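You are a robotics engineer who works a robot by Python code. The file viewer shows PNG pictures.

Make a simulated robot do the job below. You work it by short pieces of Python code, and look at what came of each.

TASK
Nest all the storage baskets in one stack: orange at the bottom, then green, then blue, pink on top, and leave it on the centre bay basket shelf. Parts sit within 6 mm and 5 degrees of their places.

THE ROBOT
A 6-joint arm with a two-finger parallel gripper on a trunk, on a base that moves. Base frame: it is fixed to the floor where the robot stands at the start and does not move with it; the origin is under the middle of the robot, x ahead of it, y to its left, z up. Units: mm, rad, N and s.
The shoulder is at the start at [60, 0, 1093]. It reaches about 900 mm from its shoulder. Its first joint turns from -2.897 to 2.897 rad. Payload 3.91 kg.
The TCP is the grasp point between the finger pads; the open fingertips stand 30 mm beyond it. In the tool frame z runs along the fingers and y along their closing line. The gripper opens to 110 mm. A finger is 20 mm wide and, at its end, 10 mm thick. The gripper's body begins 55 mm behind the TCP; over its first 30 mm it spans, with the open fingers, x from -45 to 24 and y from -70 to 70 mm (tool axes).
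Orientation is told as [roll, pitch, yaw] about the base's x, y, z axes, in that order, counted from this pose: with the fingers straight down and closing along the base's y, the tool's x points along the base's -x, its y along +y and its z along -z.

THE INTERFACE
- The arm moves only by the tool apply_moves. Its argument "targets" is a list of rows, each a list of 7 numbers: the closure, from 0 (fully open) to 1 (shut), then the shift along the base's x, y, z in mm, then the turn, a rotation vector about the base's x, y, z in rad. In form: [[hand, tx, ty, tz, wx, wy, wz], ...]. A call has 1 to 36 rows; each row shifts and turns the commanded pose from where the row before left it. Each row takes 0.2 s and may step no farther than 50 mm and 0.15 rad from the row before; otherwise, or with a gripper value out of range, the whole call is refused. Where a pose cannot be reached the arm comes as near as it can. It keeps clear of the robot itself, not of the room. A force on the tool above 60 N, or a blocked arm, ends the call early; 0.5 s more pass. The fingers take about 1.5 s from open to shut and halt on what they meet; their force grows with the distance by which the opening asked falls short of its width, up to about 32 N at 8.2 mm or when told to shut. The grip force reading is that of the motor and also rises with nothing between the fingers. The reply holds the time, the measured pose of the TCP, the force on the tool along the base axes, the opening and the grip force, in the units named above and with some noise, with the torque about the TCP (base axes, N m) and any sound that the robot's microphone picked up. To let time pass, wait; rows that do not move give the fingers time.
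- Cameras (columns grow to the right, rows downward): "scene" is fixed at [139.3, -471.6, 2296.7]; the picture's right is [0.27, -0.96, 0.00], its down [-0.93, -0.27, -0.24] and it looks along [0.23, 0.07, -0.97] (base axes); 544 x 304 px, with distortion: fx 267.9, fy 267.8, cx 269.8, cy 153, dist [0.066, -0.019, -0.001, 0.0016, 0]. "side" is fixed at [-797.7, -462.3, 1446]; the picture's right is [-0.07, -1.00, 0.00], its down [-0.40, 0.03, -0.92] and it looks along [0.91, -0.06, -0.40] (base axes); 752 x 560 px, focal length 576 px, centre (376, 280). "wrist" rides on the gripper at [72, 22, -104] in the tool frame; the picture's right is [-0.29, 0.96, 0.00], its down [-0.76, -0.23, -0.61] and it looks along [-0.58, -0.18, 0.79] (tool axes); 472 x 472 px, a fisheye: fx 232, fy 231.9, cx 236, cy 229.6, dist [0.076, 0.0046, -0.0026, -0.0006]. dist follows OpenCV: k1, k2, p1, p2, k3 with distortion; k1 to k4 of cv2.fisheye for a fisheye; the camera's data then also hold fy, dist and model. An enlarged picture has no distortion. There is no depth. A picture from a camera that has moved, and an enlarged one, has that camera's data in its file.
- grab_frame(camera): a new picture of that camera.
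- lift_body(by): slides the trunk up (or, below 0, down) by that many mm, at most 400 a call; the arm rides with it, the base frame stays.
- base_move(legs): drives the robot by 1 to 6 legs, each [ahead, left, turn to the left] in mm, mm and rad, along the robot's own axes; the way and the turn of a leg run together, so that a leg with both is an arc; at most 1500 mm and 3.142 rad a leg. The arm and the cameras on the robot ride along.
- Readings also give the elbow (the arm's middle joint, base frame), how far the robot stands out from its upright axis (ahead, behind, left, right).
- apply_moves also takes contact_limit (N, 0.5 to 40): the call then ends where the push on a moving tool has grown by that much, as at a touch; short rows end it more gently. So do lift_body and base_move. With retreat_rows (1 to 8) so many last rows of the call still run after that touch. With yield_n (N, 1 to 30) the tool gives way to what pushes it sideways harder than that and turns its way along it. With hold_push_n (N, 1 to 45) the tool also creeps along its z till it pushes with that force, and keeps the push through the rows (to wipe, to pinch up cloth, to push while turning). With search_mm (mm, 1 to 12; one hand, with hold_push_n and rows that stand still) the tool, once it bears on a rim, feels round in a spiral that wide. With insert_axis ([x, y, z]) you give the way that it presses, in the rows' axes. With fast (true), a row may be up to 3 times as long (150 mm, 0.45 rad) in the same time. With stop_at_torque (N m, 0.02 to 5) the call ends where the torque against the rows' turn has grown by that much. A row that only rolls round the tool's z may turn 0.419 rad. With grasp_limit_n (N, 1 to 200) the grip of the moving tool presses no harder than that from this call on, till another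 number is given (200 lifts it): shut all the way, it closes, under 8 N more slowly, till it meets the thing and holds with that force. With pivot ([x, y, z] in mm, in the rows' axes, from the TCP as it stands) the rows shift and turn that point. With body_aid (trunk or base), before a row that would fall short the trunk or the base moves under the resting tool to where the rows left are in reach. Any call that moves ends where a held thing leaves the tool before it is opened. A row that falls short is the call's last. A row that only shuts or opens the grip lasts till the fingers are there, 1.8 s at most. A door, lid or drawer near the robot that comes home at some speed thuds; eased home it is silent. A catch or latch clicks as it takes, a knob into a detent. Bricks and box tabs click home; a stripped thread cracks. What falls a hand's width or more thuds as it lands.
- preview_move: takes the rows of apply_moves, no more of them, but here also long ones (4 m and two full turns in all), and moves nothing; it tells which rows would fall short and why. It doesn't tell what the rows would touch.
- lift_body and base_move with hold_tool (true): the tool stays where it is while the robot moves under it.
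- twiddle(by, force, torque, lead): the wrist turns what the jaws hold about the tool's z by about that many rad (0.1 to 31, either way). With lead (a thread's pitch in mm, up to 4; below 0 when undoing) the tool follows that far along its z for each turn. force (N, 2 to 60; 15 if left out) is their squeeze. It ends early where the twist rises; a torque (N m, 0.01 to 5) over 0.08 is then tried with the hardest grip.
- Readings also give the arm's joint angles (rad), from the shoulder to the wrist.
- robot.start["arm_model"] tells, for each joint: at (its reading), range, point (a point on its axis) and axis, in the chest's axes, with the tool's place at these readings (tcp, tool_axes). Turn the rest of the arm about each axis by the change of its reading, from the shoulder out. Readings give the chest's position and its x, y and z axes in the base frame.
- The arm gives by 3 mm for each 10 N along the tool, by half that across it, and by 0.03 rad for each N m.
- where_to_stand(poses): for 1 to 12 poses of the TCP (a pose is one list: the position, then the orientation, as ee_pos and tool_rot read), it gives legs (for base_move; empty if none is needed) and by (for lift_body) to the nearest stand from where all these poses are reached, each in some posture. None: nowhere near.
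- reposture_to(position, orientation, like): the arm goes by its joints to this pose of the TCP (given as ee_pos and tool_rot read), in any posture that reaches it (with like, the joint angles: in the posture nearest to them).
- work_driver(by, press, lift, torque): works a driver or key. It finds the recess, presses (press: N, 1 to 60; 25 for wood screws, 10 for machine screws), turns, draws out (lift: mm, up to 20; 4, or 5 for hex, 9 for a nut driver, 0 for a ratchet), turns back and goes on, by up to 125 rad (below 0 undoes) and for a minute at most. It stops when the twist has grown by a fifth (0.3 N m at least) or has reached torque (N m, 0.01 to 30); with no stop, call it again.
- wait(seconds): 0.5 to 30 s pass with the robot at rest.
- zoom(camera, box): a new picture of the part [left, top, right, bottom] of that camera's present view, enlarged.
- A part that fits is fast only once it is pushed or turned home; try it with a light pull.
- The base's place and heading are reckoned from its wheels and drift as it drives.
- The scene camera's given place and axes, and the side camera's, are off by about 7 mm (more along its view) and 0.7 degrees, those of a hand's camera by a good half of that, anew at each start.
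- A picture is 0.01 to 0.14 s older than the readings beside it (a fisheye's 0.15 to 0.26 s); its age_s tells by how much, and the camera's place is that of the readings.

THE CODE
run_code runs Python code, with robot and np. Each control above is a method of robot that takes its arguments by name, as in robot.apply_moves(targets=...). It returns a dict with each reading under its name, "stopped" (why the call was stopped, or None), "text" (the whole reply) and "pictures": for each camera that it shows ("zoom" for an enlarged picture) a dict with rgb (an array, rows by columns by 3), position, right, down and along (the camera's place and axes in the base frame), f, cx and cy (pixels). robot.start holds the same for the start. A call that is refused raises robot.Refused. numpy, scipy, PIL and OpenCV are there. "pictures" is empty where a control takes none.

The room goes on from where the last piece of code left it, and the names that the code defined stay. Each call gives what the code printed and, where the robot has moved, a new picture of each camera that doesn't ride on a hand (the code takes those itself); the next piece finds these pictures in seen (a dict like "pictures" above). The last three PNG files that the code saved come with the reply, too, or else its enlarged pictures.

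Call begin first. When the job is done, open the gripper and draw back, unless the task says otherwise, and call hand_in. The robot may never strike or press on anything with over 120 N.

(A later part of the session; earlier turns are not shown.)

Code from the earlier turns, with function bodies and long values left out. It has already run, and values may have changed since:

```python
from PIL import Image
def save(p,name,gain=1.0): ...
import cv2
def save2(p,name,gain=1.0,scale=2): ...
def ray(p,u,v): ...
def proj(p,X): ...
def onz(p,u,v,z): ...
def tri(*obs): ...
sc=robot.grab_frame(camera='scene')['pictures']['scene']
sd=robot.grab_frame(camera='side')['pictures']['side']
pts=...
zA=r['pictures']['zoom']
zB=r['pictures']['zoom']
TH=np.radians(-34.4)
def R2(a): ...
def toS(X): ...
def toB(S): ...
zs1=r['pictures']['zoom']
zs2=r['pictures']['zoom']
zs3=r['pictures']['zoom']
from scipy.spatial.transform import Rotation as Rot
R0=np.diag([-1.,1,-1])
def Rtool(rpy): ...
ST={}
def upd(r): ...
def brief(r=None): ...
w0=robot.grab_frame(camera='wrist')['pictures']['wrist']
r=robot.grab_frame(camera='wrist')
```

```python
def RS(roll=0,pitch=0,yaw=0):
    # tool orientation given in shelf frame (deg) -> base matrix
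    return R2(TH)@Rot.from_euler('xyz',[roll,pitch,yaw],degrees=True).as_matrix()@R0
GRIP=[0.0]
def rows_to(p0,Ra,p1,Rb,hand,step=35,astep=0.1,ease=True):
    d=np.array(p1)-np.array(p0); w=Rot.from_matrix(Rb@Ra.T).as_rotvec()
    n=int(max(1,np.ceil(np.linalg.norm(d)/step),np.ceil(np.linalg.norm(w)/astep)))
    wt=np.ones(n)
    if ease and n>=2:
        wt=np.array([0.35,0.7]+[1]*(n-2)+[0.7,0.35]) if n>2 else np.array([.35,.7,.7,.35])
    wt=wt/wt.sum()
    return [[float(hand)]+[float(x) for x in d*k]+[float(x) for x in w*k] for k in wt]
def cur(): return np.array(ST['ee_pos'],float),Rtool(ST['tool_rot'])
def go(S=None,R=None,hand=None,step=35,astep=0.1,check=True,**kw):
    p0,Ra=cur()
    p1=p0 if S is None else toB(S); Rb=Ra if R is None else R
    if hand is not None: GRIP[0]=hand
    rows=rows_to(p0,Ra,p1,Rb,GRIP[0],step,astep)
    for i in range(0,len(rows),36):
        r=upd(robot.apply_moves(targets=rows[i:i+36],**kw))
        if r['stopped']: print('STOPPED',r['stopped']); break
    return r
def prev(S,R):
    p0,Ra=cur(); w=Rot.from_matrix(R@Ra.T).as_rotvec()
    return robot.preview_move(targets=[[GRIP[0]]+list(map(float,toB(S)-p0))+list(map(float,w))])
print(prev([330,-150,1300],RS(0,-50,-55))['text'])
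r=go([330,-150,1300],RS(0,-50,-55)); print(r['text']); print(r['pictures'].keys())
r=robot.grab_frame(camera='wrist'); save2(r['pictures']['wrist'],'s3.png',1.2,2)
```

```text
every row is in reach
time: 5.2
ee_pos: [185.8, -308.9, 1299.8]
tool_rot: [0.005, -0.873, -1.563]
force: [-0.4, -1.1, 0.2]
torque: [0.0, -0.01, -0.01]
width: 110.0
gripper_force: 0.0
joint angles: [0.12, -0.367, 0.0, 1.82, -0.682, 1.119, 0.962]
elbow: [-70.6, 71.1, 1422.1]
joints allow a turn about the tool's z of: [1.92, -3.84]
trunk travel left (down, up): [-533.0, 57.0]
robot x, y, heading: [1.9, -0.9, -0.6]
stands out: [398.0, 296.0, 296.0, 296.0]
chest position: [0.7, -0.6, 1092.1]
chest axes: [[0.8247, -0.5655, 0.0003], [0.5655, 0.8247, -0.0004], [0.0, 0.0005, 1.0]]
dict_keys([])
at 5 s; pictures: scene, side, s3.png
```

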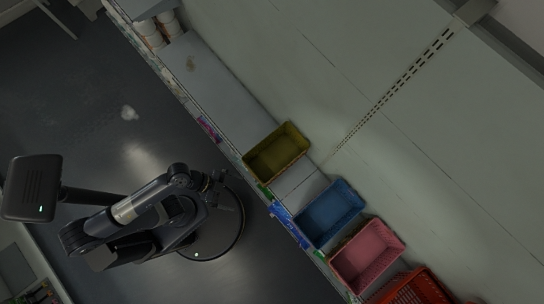

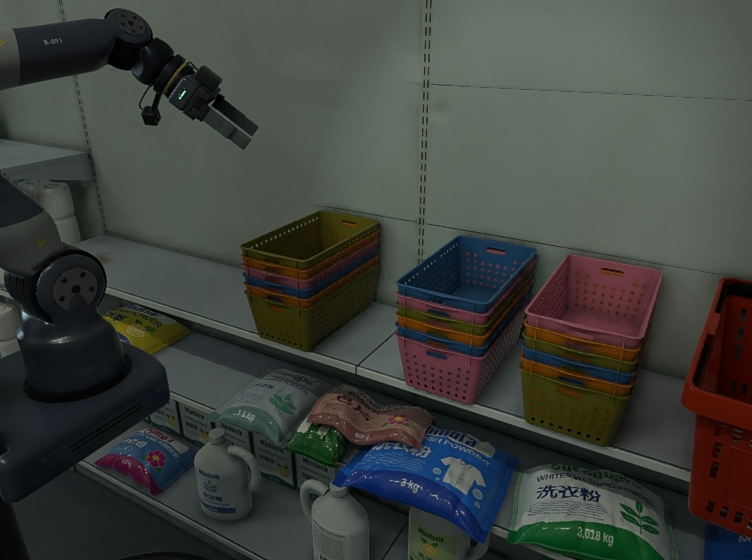

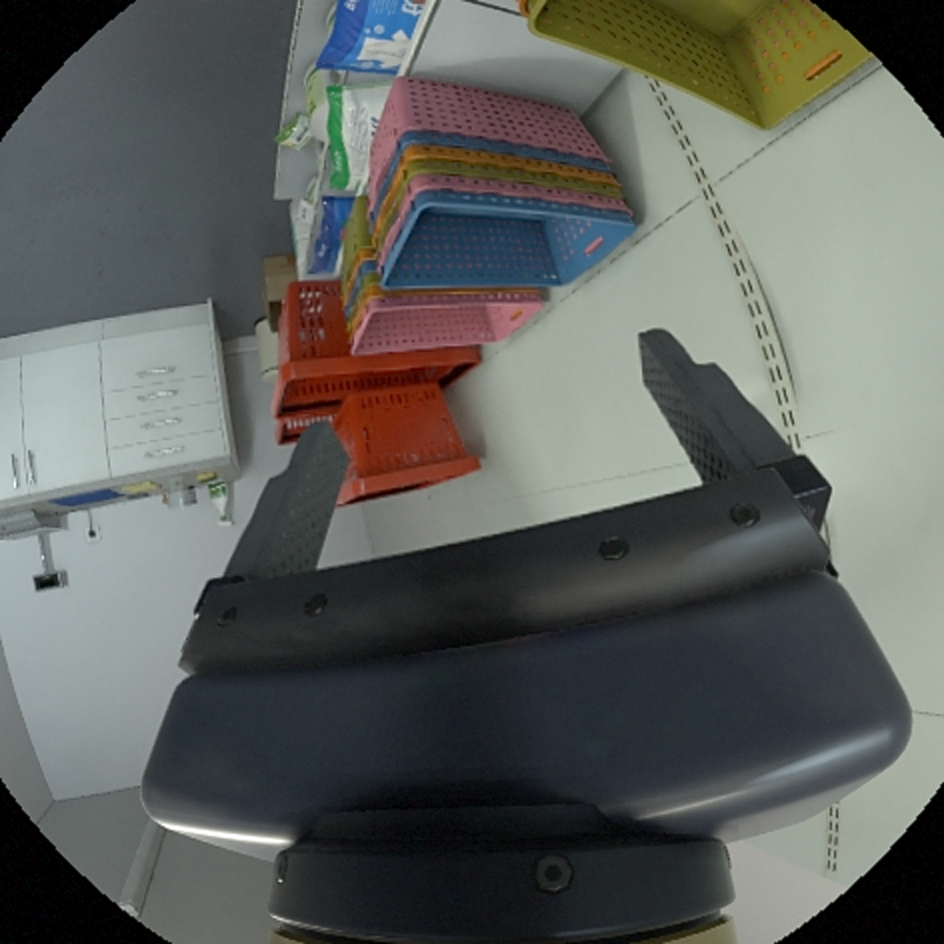

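```python
r=robot.zoom(camera='wrist',box=[90,70,290,270]); save2(r['pictures']['zoom'],'s1.png',1.2,2)
print({k:(v if k!='rgb' else v.shape) for k,v in r['pictures']['zoom'].items()})
print(prev([330,100,1300],RS(0,-50,0))['text'])
go([350,0,1300],RS(0,-50,0)); 
r=robot.grab_frame(camera='wrist'); save2(r['pictures']['wrist'],'s2.png',1.2,2)
go([300,200,1300],RS(0,-50,55)); brief()
r=robot.grab_frame(camera='wrist'); save2(r['pictures']['wrist'],'s3.png',1.2,2)
```

```text
{'position': array([ 206.6, -180.9, 1311.4]), 'right': array([ 0.96, -0.17,  0.23]), 'down': array([-0.23, -0.02,  0.97]), 'along': array([-0.16, -0.98, -0.06]), 'f': 433.6, 'cx': 354.2, 'cy': 386.8, 'age_s': 0.185, 'rgb': (472, 472, 3)}
every row is in reach
t 8.1 S [ 346.71  -39.78 1298.5 ] rot [-0.004, -0.871, -0.849] F [-0.3, -0.3, 0.2] T [0.0, -0.03, 0.0] w 110.0 gf 0.0 stop None
at 8 s; pictures: scene, side, s1.png, s2.png, s3.png
```

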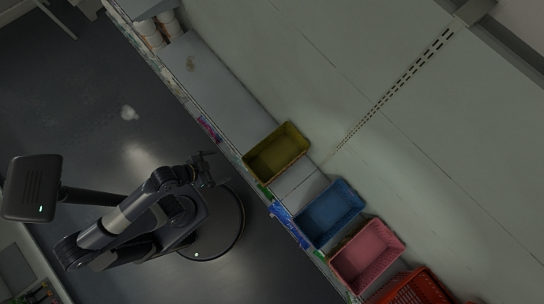

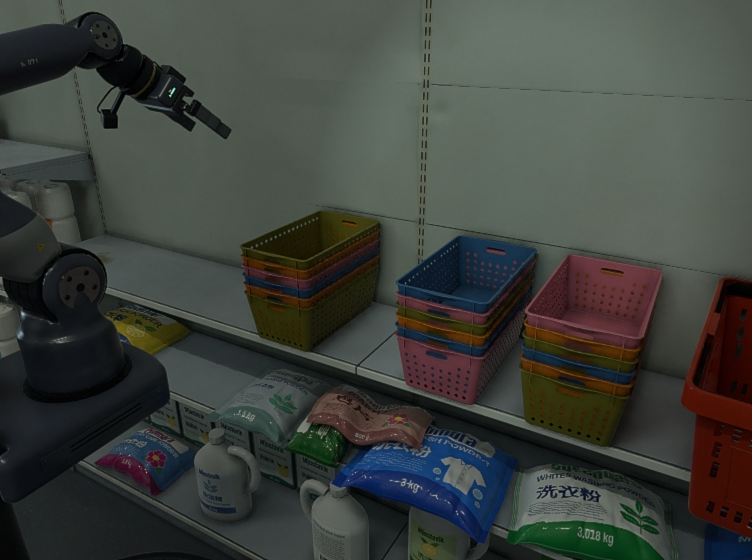

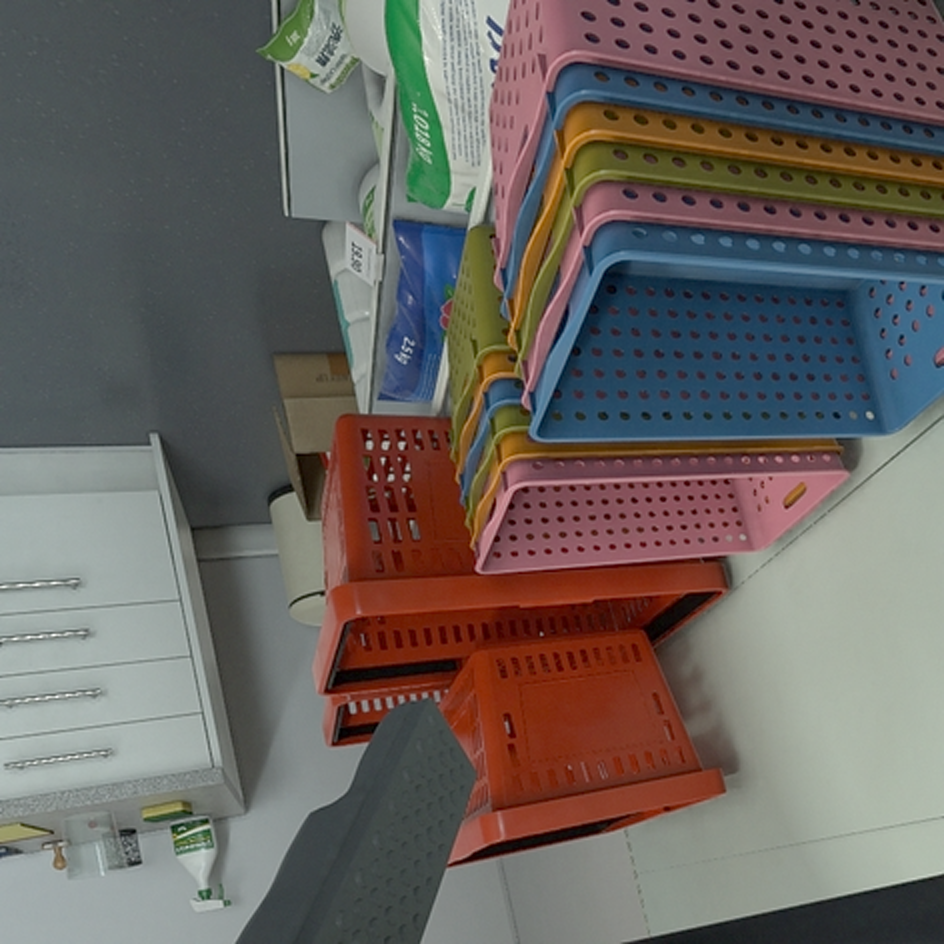

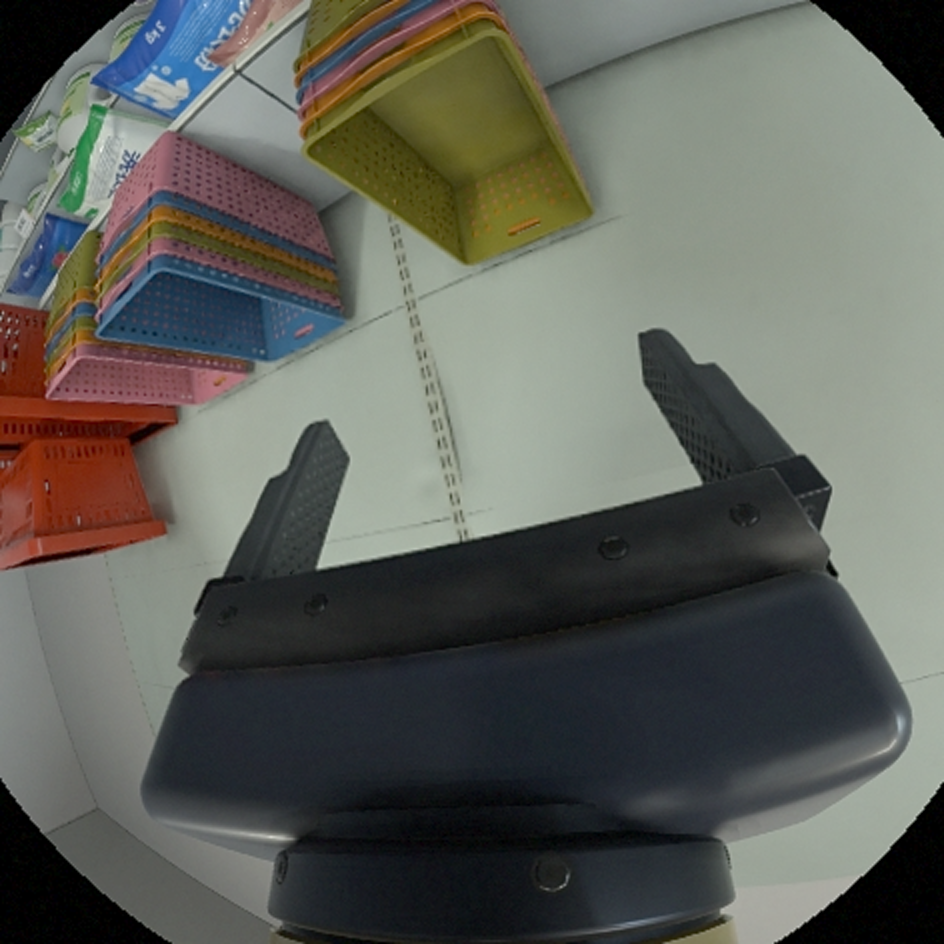

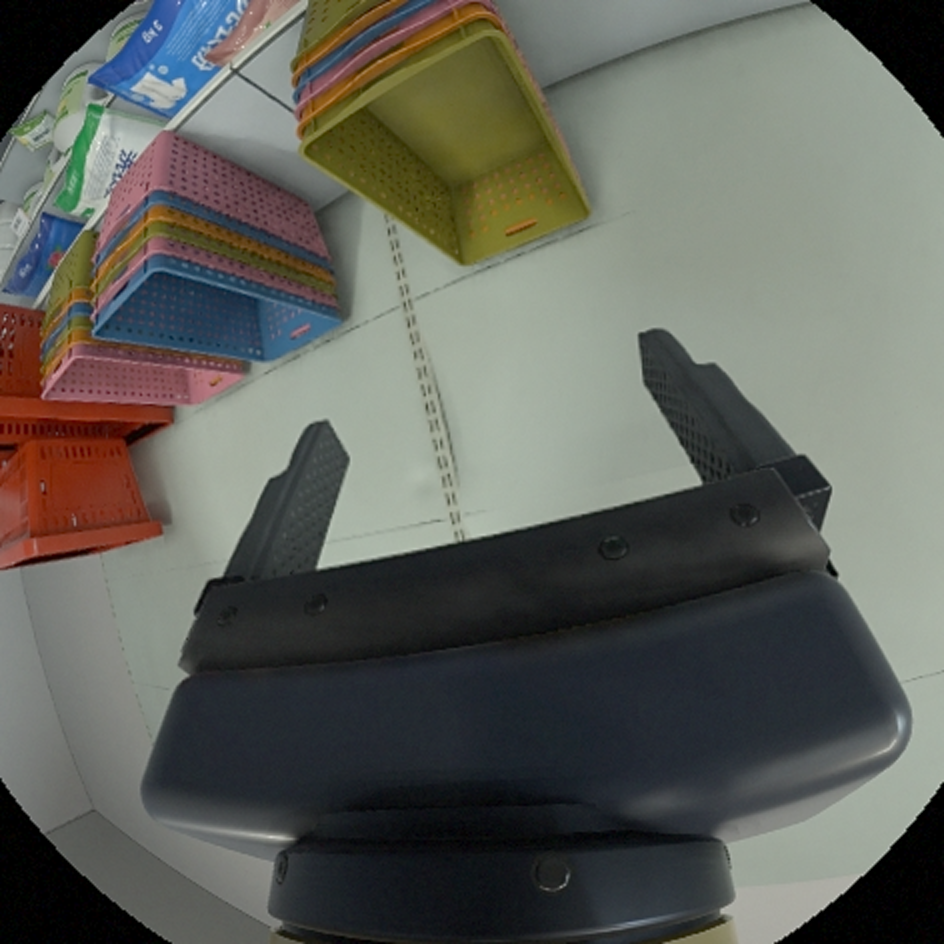

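```python
print(ST['text'])
print(prev([300,200,1300],RS(0,-50,55))['text'])
print(prev([420,0,1300],RS(0,-20,0))['text'])
```

```text
time: 8.1
ee_pos: [263.6, -228.7, 1298.5]
tool_rot: [-0.004, -0.871, -0.849]
force: [-0.3, -0.3, 0.2]
torque: [0.0, -0.03, 0.0]
width: 110.0
gripper_force: 0.0
joint angles: [0.005, -0.501, 0.0, 1.885, -0.236, 0.916, 0.302]
elbow: [-116.7, 83.3, 1401.3]
out of reach, approached as far as the arm can: row 1 (row 1: the arm would meet the robot's body; short by 5.0 mm and 0.017 rad)
joints allow a turn about the tool's z of: [2.618, -3.316]
trunk travel left (down, up): [-533.0, 57.0]
robot x, y, heading: [1.9, -0.9, -0.6]
stands out: [390.0, 296.0, 296.0, 296.0]
chest position: [0.5, -0.4, 1092.1]
chest axes: [[0.8247, -0.5655, 0.0004], [0.5655, 0.8247, -0.0004], [-0.0001, 0.0006, 1.0]]
would fall short: row 1 (row 1: the arm would meet the robot's body; short by 244.0 mm and 1.222 rad; another posture of the arm reaches the last pose; with body_aid the robot looks for a place from which the rows are in reach)
every row is in reach
at 8 s; pictures: scene, side
```

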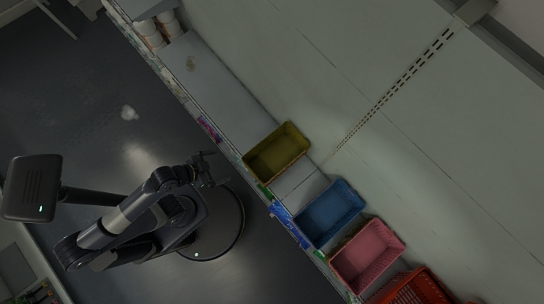

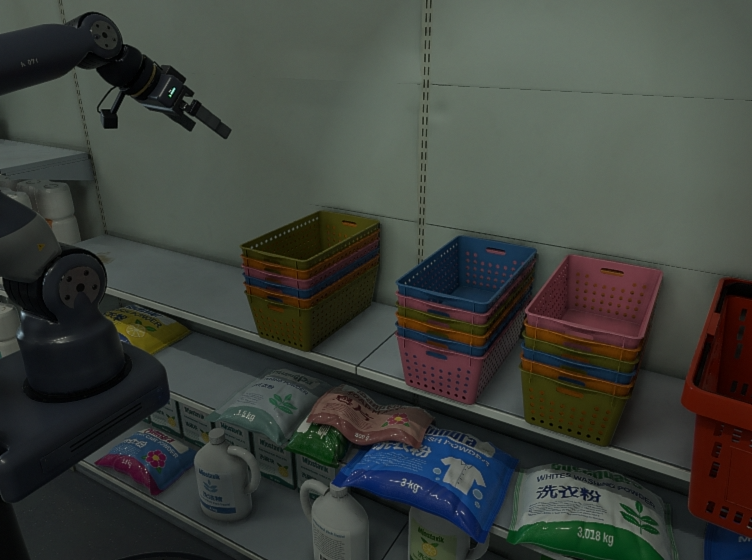

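```python
class Halt(Exception): pass
def go(S=None,R=None,hand=None,step=35,astep=0.1,check=True,**kw):
    p0,Ra=cur()
    p1=p0 if S is None else toB(S); Rb=Ra if R is None else R
    if hand is not None: GRIP[0]=hand
    if check:
        w=Rot.from_matrix(Rb@Ra.T).as_rotvec()
        t=robot.preview_move(targets=[[GRIP[0]]+list(map(float,p1-p0))+list(map(float,w))])['text']
        if 'every row is in reach' not in t: raise Halt(t)
    rows=rows_to(p0,Ra,p1,Rb,GRIP[0],step,astep)
    for i in range(0,len(rows),36):
        r=upd(robot.apply_moves(targets=rows[i:i+36],**kw))
        if 'out of reach' in r['text']: raise Halt(r['text'])
        if r['stopped']:
            if 'contact_limit' in kw: return r
            raise Halt(r['text'])
    return r
go([450,0,1300],RS(0,-25,0)); brief()
go([400,330,1300],RS(0,-50,60)); brief()
r=robot.grab_frame(camera='wrist'); save2(r['pictures']['wrist'],'s3.png',1.2,2)
```

```text
t 10.3 S [ 450.09    0.22 1300.  ] rot [0.005, -0.439, -0.6] F [-0.7, 0.0, 0.4] T [-0.01, 0.01, 0.03] w 110.0 gf 0.0 stop None
t 13.6 S [ 400.47  330.93 1299.8 ] rot [-0.003, -0.871, 0.447] F [0.3, 0.1, -0.4] T [0.02, -0.01, 0.01] w 110.0 gf 0.0 stop None
at 14 s; pictures: scene, side, s3.png
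```

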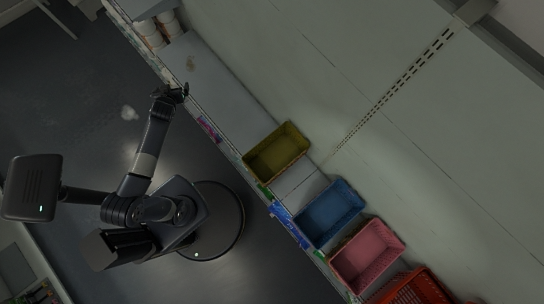

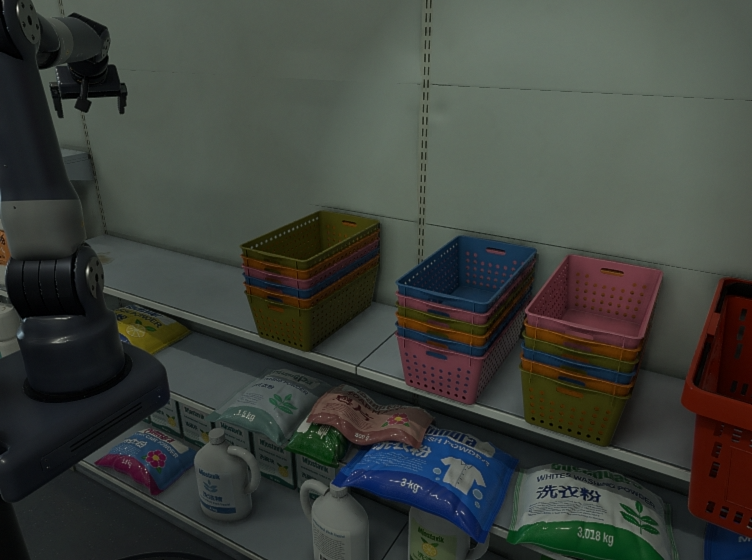

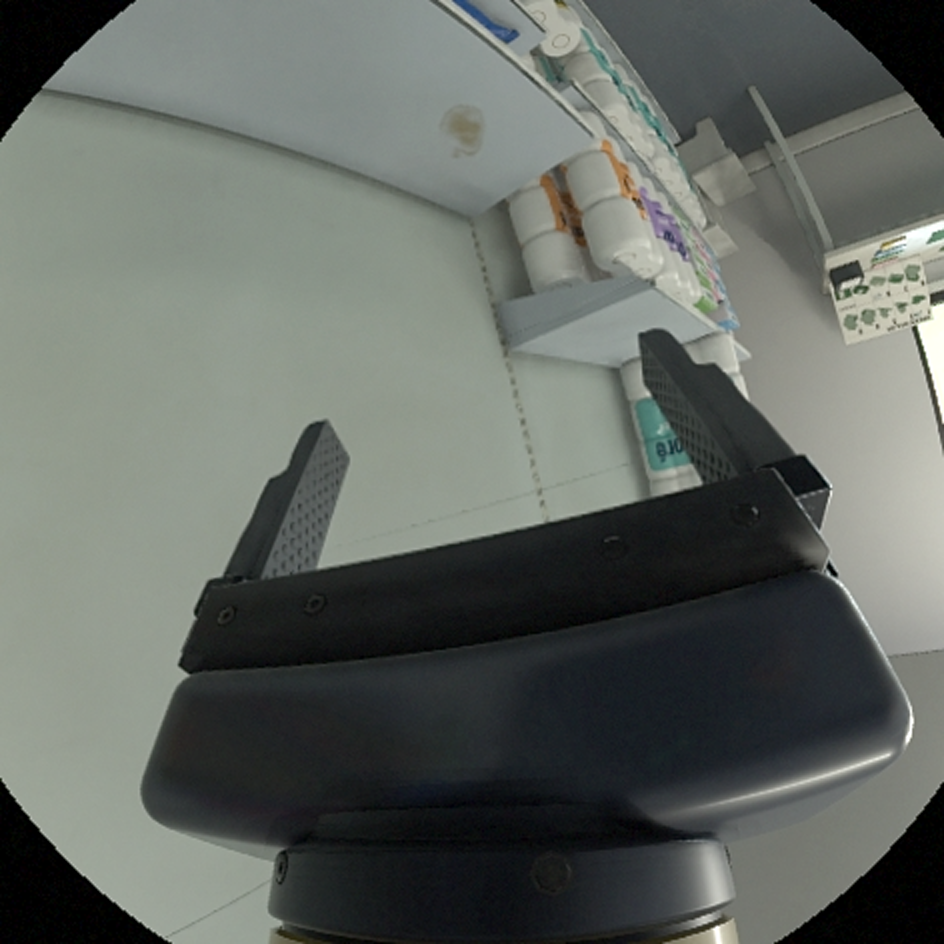

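```python
go([470,100,1280],RS(0,-15,10))
go([500,-60,1250],RS(0,0,0))
def wshot(box=None):
    r=robot.grab_frame(camera='wrist') if box is None else robot.zoom(camera='wrist',box=box)
    p=dict(r['pictures']['wrist' if box is None else 'zoom'])
    rr=upd(robot.wait(seconds=0.5)) if False else None
    p['ee']=np.array(ST['ee_pos'],float); p['Rt']=Rtool(ST['tool_rot']); p['w']=ST['width']
    return p
CAL=[]
for S,R in [([560,-80,1200],RS(0,-20,0)),([612,10,1130],RS(0,0,0)),([612,-80,1250],RS(0,0,0))]:
    go(S,R); upd(robot.wait(seconds=0.5)); brief(); p=wshot(); CAL.append(p); save2(p,f's{len(CAL)}.png',1.1,2)
```

```text
t 21.5 S [ 558.73  -79.67 1201.7 ] rot [0.004, -0.347, -0.601] F [-0.1, 0.6, -0.3] T [-0.01, 0.02, 0.02] w 110.0 gf 0.0 stop None
t 24.1 S [ 614.8     8.17 1129.2 ] rot [-0.003, 0.0, -0.603] F [-0.8, -0.1, -0.3] T [0.01, 0.0, 0.02] w 110.0 gf 0.1 stop None
t 26.5 S [ 610.02  -80.06 1250.7 ] rot [-0.003, 0.0, -0.606] F [0.5, 0.2, -0.4] T [-0.04, -0.02, 0.02] w 110.0 gf 0.1 stop None
at 26 s; pictures: scene, side, s1.png, s2.png, s3.png
```

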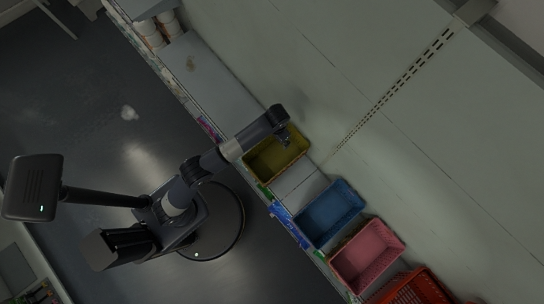

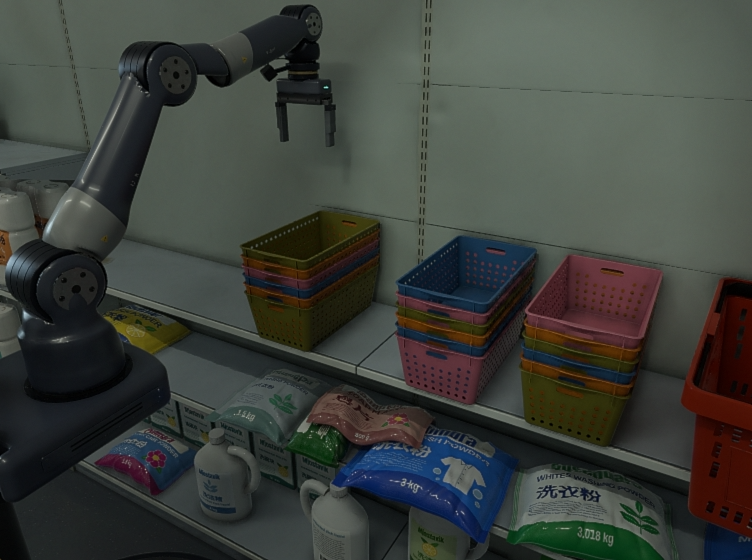

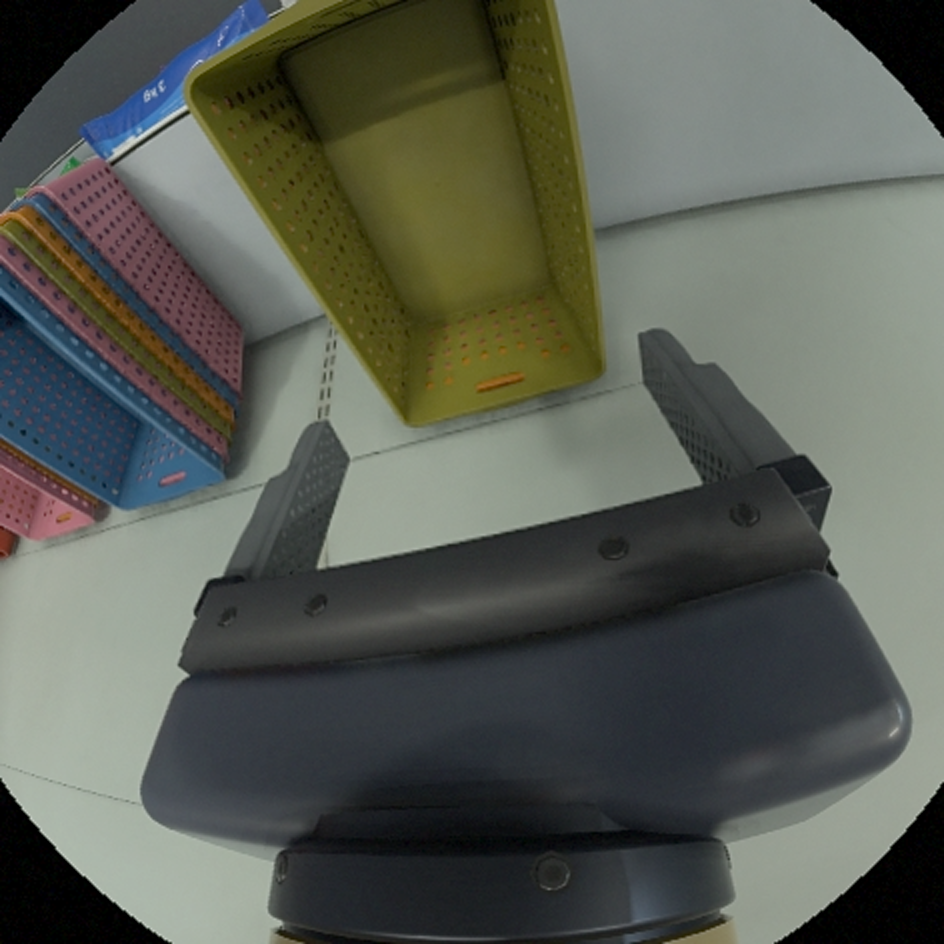

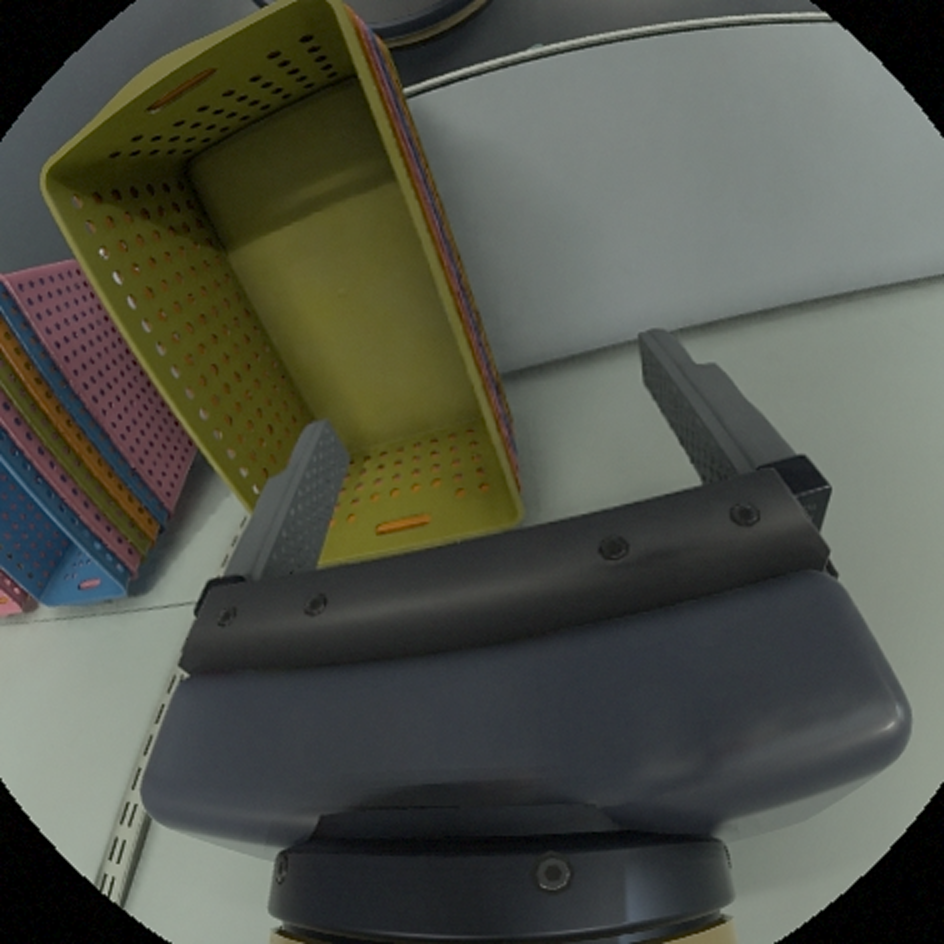

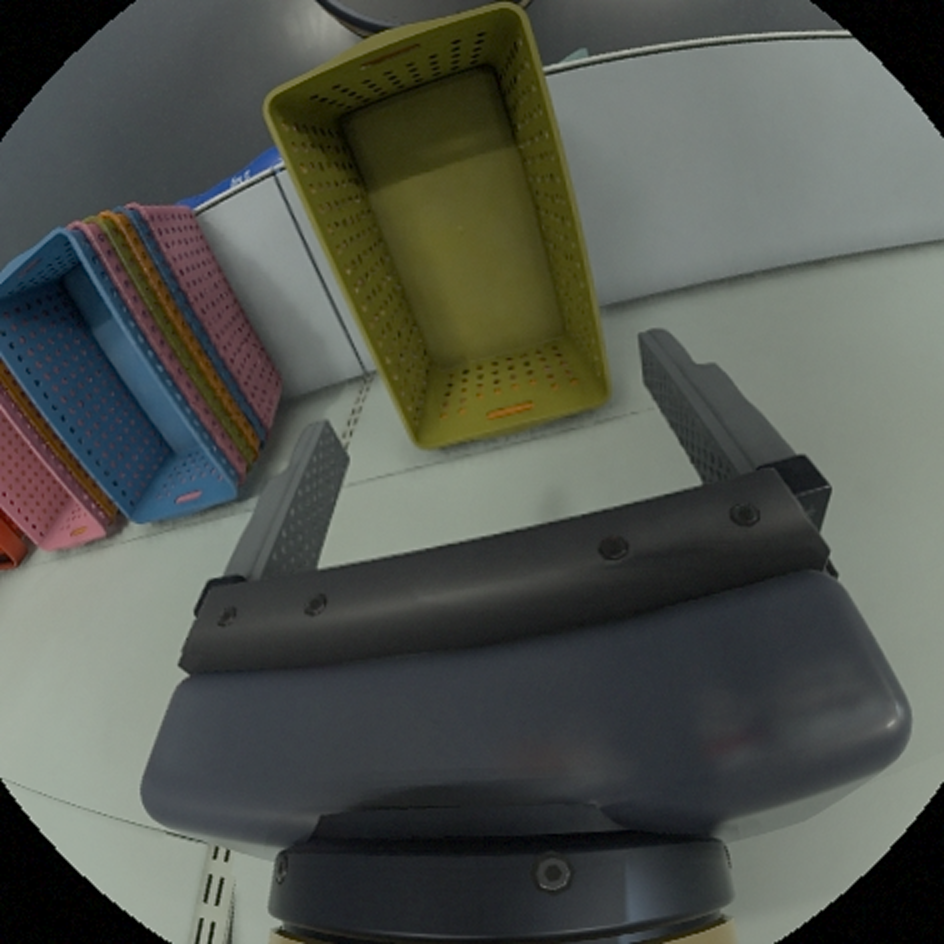

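```python
# filtered pose tracking
EST={'p':None,'R':None,'n':0}
def est_reset(n=4):
    ps=[];rs=[]
    for i in range(n):
        r=upd(robot.wait(seconds=0.5)); ps.append(r['ee_pos']); rs.append(Rtool(r['tool_rot']))
    EST['p']=np.mean(ps,0); EST['R']=Rot.from_matrix(np.array(rs)).mean().as_matrix(); EST['n']=n
    return np.std(ps,0)
def est_fuse(r,g=0.25):
    EST['p']=EST['p']+g*(np.array(r['ee_pos'])-EST['p'])
    w=Rot.from_matrix(Rtool(r['tool_rot'])@EST['R'].T).as_rotvec()
    EST['R']=Rot.from_rotvec(g*w).as_matrix()@EST['R']
def cur(): return EST['p'].copy(),EST['R'].copy()
def go(S=None,R=None,hand=None,step=35,astep=0.1,check=True,fuse=0.25,**kw):
    p0,Ra=cur()
    p1=p0 if S is None else toB(S); Rb=Ra if R is None else R
    if hand is not None: GRIP[0]=hand
    if check:
        w=Rot.from_matrix(Rb@Ra.T).as_rotvec()
        t=robot.preview_move(targets=[[GRIP[0]]+list(map(float,p1-p0))+list(map(float,w))])['text']
        if 'every row is in reach' not in t: raise Halt(t)
    rows=rows_to(p0,Ra,p1,Rb,GRIP[0],step,astep)
    for i in range(0,len(rows),36):
        r=upd(robot.apply_moves(targets=rows[i:i+36],**kw))
        if 'out of reach' in r['text'] or r['stopped']:
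            est_reset(2); ST['stopped']=r['stopped']
            if r['stopped'] and 'contact_limit' in kw: return r
            raise Halt(r['text'])
    EST['p']=np.array(p1,float); EST['R']=Rb; est_fuse(r,fuse)
    return r
def wshot(box=None,settle=True):
    if settle:
        r=upd(robot.wait(seconds=0.5)); est_fuse(r,0.2)
    r=robot.grab_frame(camera='wrist') if box is None else robot.zoom(camera='wrist',box=box)
    p=dict(r['pictures']['wrist' if box is None else 'zoom'])
    p['ee'],p['Rt']=cur(); p['w']=ST['width']
    return p
print(est_reset(8),toS(EST['p']))
CAL=[]
views=[([612,-80,1250],RS(0,0,0)),([600,-80,1230],RS(0,0,45)),([560,-40,1230],RS(0,0,90)),([600,-80,1200],RS(0,0,0)),([600,-90,1230],RS(0,0,-45)),([560,-130,1230],RS(0,0,-90)),
([600,-60,1180],RS(-20,0,0)),([600,-110,1180],RS(20,0,0)),([600,-90,1200],RS(0,12,0)),([560,-80,1230],RS(0,-15,0)),([600,-80,1130],RS(0,0,0))]
for S,R in views:
    try:
        go(S,R)
    except Halt as e:
        print('skip',S,str(e)[:200]); continue
    p=wshot(); CAL.append(p); print(S,toS(ST['ee_pos'])-S,toS(EST['p'])-S, (p['position']-p['ee'])@p['Rt'])
im=np.zeros((472*3,472*4,3),np.uint8)
for i,p in enumerate(CAL): im[i//4*472:i//4*472+472,i%4*472:i%4*472+472]=p['rgb']
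Image.fromarray(im).save('s1.png')
```

```text
[0. 0. 0.] [ 610.02  -80.06 1250.7 ]
[612, -80, 1250] [ 1.4  -0.41 -1.1 ] [ 0.61 -0.16 -0.5 ] [  75.17   22.36 -102.59]
[600, -80, 1230] [ 0.53 -0.37 -0.8 ] [ 0.21 -0.15 -0.34] [  73.47   22.66 -104.22]
[560, -40, 1230] [ 0.2   0.12 -1.1 ] [ 0.06  0.08 -0.4 ] [  71.04   23.07 -104.71]
[600, -80, 1200] [ 0.63 -1.4   1.6 ] [ 0.26 -0.58  0.62] [  73.97   21.51 -106.09]
[600, -90, 1230] [-1.72  1.42  0.1 ] [-0.69  0.54  0.04] [  74.48   20.95 -104.79]
[560, -130, 1230] [ 1.15  0.24 -0.3 ] [ 0.45  0.07 -0.14] [  74.23   21.62 -103.9 ]
[600, -60, 1180] [-1.05  0.35  0.4 ] [-0.43 -0.16  0.02] [  74.27   22.41 -104.19]
[600, -110, 1180] [-0.66  0.93 -0.2 ] [-0.2   0.25 -0.02] [  73.22   21.5  -102.93]
[600, -90, 1200] [-0.07  0.24 -0.8 ] [ 0.02  0.1  -0.34] [  72.82   23.41 -103.55]
[560, -80, 1230] [ 1.    0.55 -0.6 ] [ 0.43  0.24 -0.24] [  72.06   21.9  -104.79]
[600, -80, 1130] [0.22 0.26 0.  ] [ 0.07  0.09 -0.02] [  73.15   23.39 -103.34]
at 63 s; pictures: scene, side, s1.png
```

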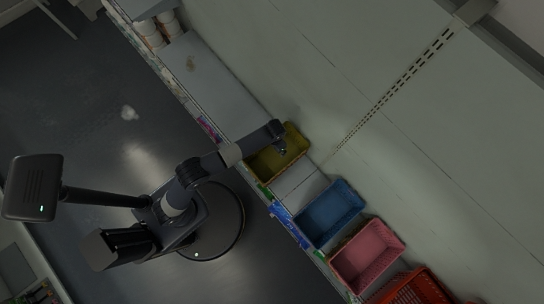

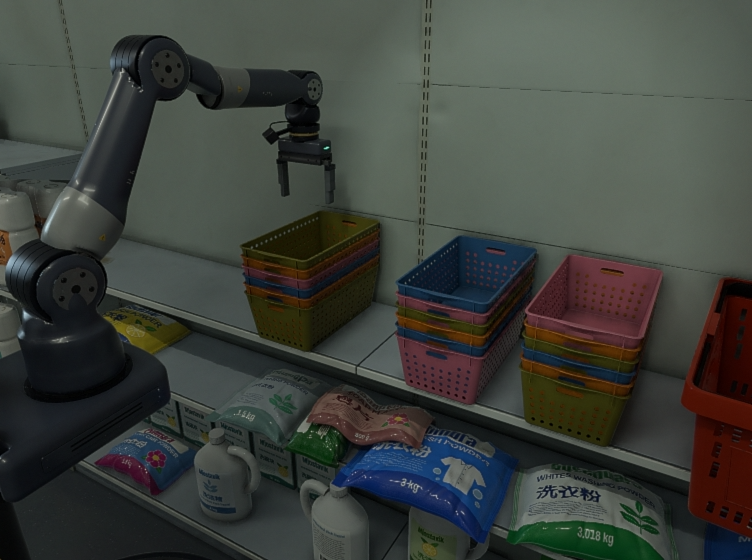

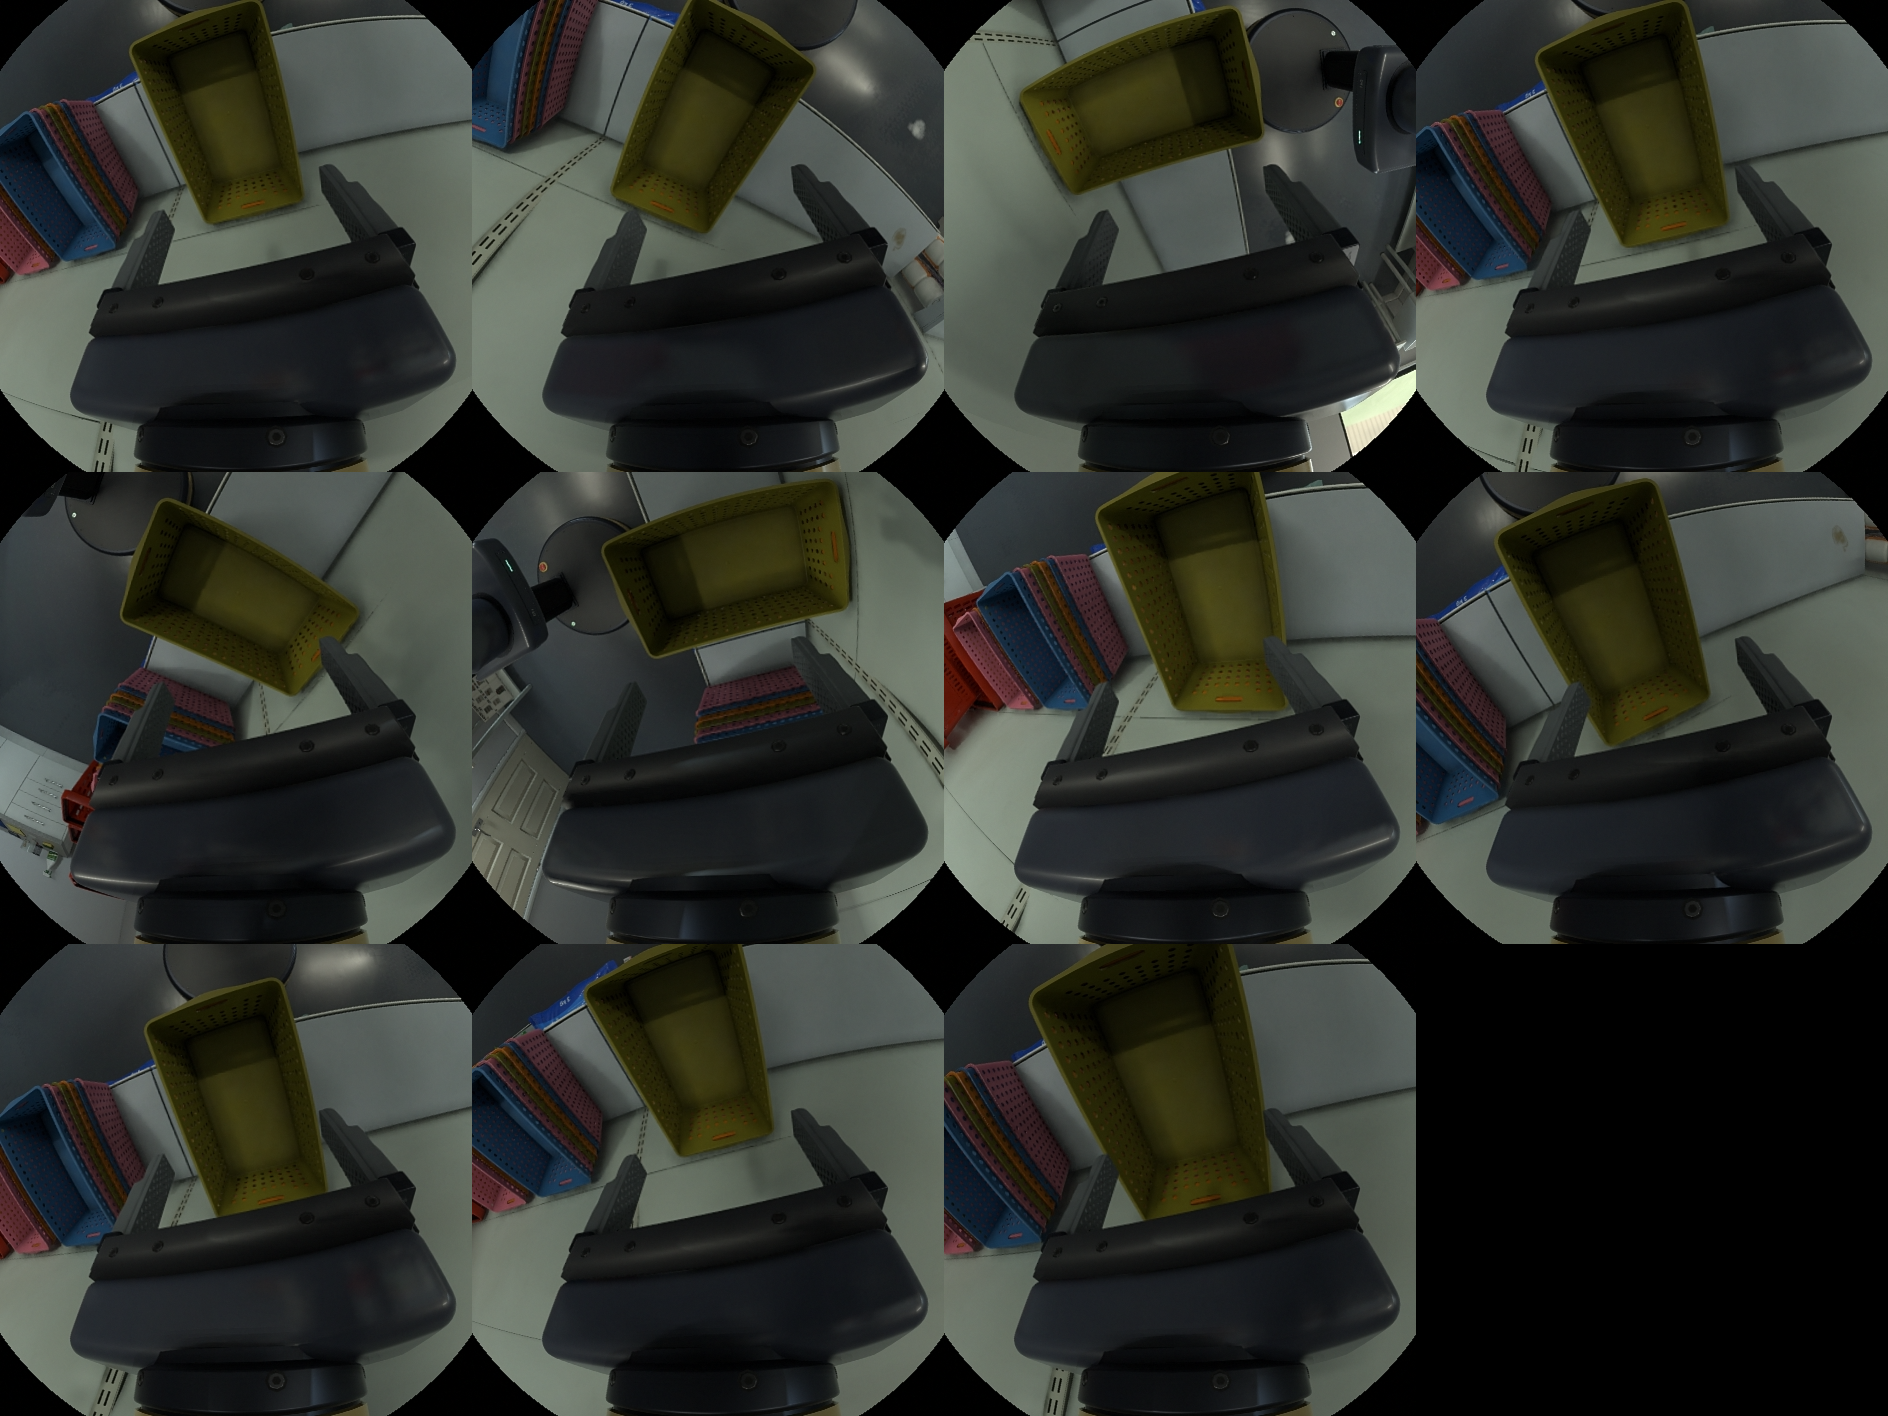

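```python
from scipy.optimize import least_squares
from scipy.ndimage import map_coordinates, gaussian_filter
def hsv(rgb): 
    h=cv2.cvtColor(rgb.astype(np.float32)/255,cv2.COLOR_RGB2HSV); return h
for (x,y) in [(230,130),(160,100),(215,60),(290,180),(100,120),(50,200),(20,260),(350,100),(350,160),(100,60),(145,250)]:
    print((x,y),CAL[0]['rgb'][y,x],hsv(CAL[0]['rgb'])[y,x])
GEO=dict(a=148.,b=90.,rc=12.,h=6.,wb=55.)
def rim(g=None,n=1,off=0.):
    g=g or GEO; a,b,rc,h,wb=g['a']+off,g['b']+off,g['rc']+off,g['h'],g['wb']
    P=[]
    tl=np.linspace(-1,1,40*n+2)[1:-1]; ts=np.linspace(-1,1,24*n+2)[1:-1]; tc=np.linspace(0,np.pi/2,4*n)
    def bul(y): return h*np.where(np.abs(y)<wb,np.cos(np.pi*y/(2*wb))**2,0)
    y=ts*(b-rc); P.append(np.c_[a+bul(y),y])
    P.append(np.c_[a-rc+rc*np.cos(tc),b-rc+rc*np.sin(tc)])
    P.append(np.c_[-tl*(a-rc),np.full(len(tl),b)])
    P.append(np.c_[-(a-rc)-rc*np.sin(tc),b-rc+rc*np.cos(tc)])
    H=np.vstack(P); H=np.vstack([H,-H])
    return np.c_[H,np.zeros(len(H))]
# nominal hand-eye from reported poses
def he_of(p): 
    return (p['position']-p['ee'])@p['Rt'], p['Rt'].T@np.array([p['right'],p['down'],p['along']]).T
HEt=np.mean([he_of(p)[0] for p in CAL],0); HER=Rot.from_matrix([he_of(p)[1] for p in CAL]).mean().as_matrix()
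print(HEt,HER,[np.round(np.degrees(Rot.from_matrix(he_of(p)[1]@HER.T).magnitude()),2) for p in CAL])
def camfix(p,dx,mode='rep'):
    q=dict(p)
    if mode=='rep':
        Rc=np.array([p['right'],p['down'],p['along']]).T; pos=np.array(p['position'],float)
    else:
        Rc=p['Rt']@HER; pos=p['ee']+p['Rt']@HEt
    Rt=p['Rt']
    pos=pos+Rt@dx[:3]; Rc=Rt@Rot.from_rotvec(dx[3:6]).as_matrix()@Rt.T@Rc
    q['position']=pos;q['right'],q['down'],q['along']=Rc.T
    return q
def bpose(x): # u,v,z,roll,pitch,yaw(deg) in shelf frame -> (R,t) base
    return R2(TH)@Rot.from_euler('xyz',x[3:6],degrees=True).as_matrix(),toB(x[:3])
def bpts(x,P):
    R,t=bpose(x); return P@R.T+t
def overlay(p,curves,name=None,scale=2,gain=1.3):
    a=np.clip(255*(p['rgb'].astype(float)/255*gain)**0.7,0,255).astype(np.uint8)
    a=np.ascontiguousarray(cv2.resize(a,None,fx=scale,fy=scale,interpolation=cv2.INTER_CUBIC))
    for X,c in curves:
        uv=proj(p,X) if X.shape[1]==3 else X
        for u,v in uv:
            if abs(u)<5000 and abs(v)<5000: cv2.circle(a,(int(round(((u+.5)*scale-.5)*16)),int(round(((v+.5)*scale-.5)*16))),16,c,-1,cv2.LINE_AA,4)
    if name: Image.fromarray(a).save(name)
    return a
xA=np.array([613,-80,1015,0,0,0.])
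Image.fromarray(np.hstack([overlay(CAL[i],[(bpts(xA,rim()),(255,0,0))]) for i in (0,2)])).save('s1.png')
```

```text
(230, 130) [62 60 21] [57.07  0.66  0.24]
(160, 100) [45 43 12] [56.36  0.73  0.18]
(215, 60) [26 25  6] [57.    0.77  0.1 ]
(290, 180) [37 35  4] [56.36  0.89  0.15]
(100, 120) [52 32 37] [345.     0.38   0.2 ]
(50, 200) [12 27 44] [211.88   0.73   0.17]
(20, 260) [82 39 43] [354.42   0.52   0.32]
(350, 100) [88 95 92] [154.29   0.07   0.37]
(350, 160) [89 98 88] [114.     0.1    0.38]
(100, 60) [37 40 40] [180.     0.07   0.16]
(145, 250) [48 53 51] [156.     0.09   0.21]
[  73.44   22.25 -104.1 ] [[-0.29 -0.76 -0.58]
 [ 0.96 -0.23 -0.18]
 [-0.   -0.61  0.79]] [np.float64(0.25), np.float64(0.14), np.float64(0.14), np.float64(0.15), np.float64(0.1), np.float64(0.28), np.float64(0.16), np.float64(0.15), np.float64(0.23), np.float64(0.22), np.float64(0.07)]
at 63 s; pictures: s1.png
```

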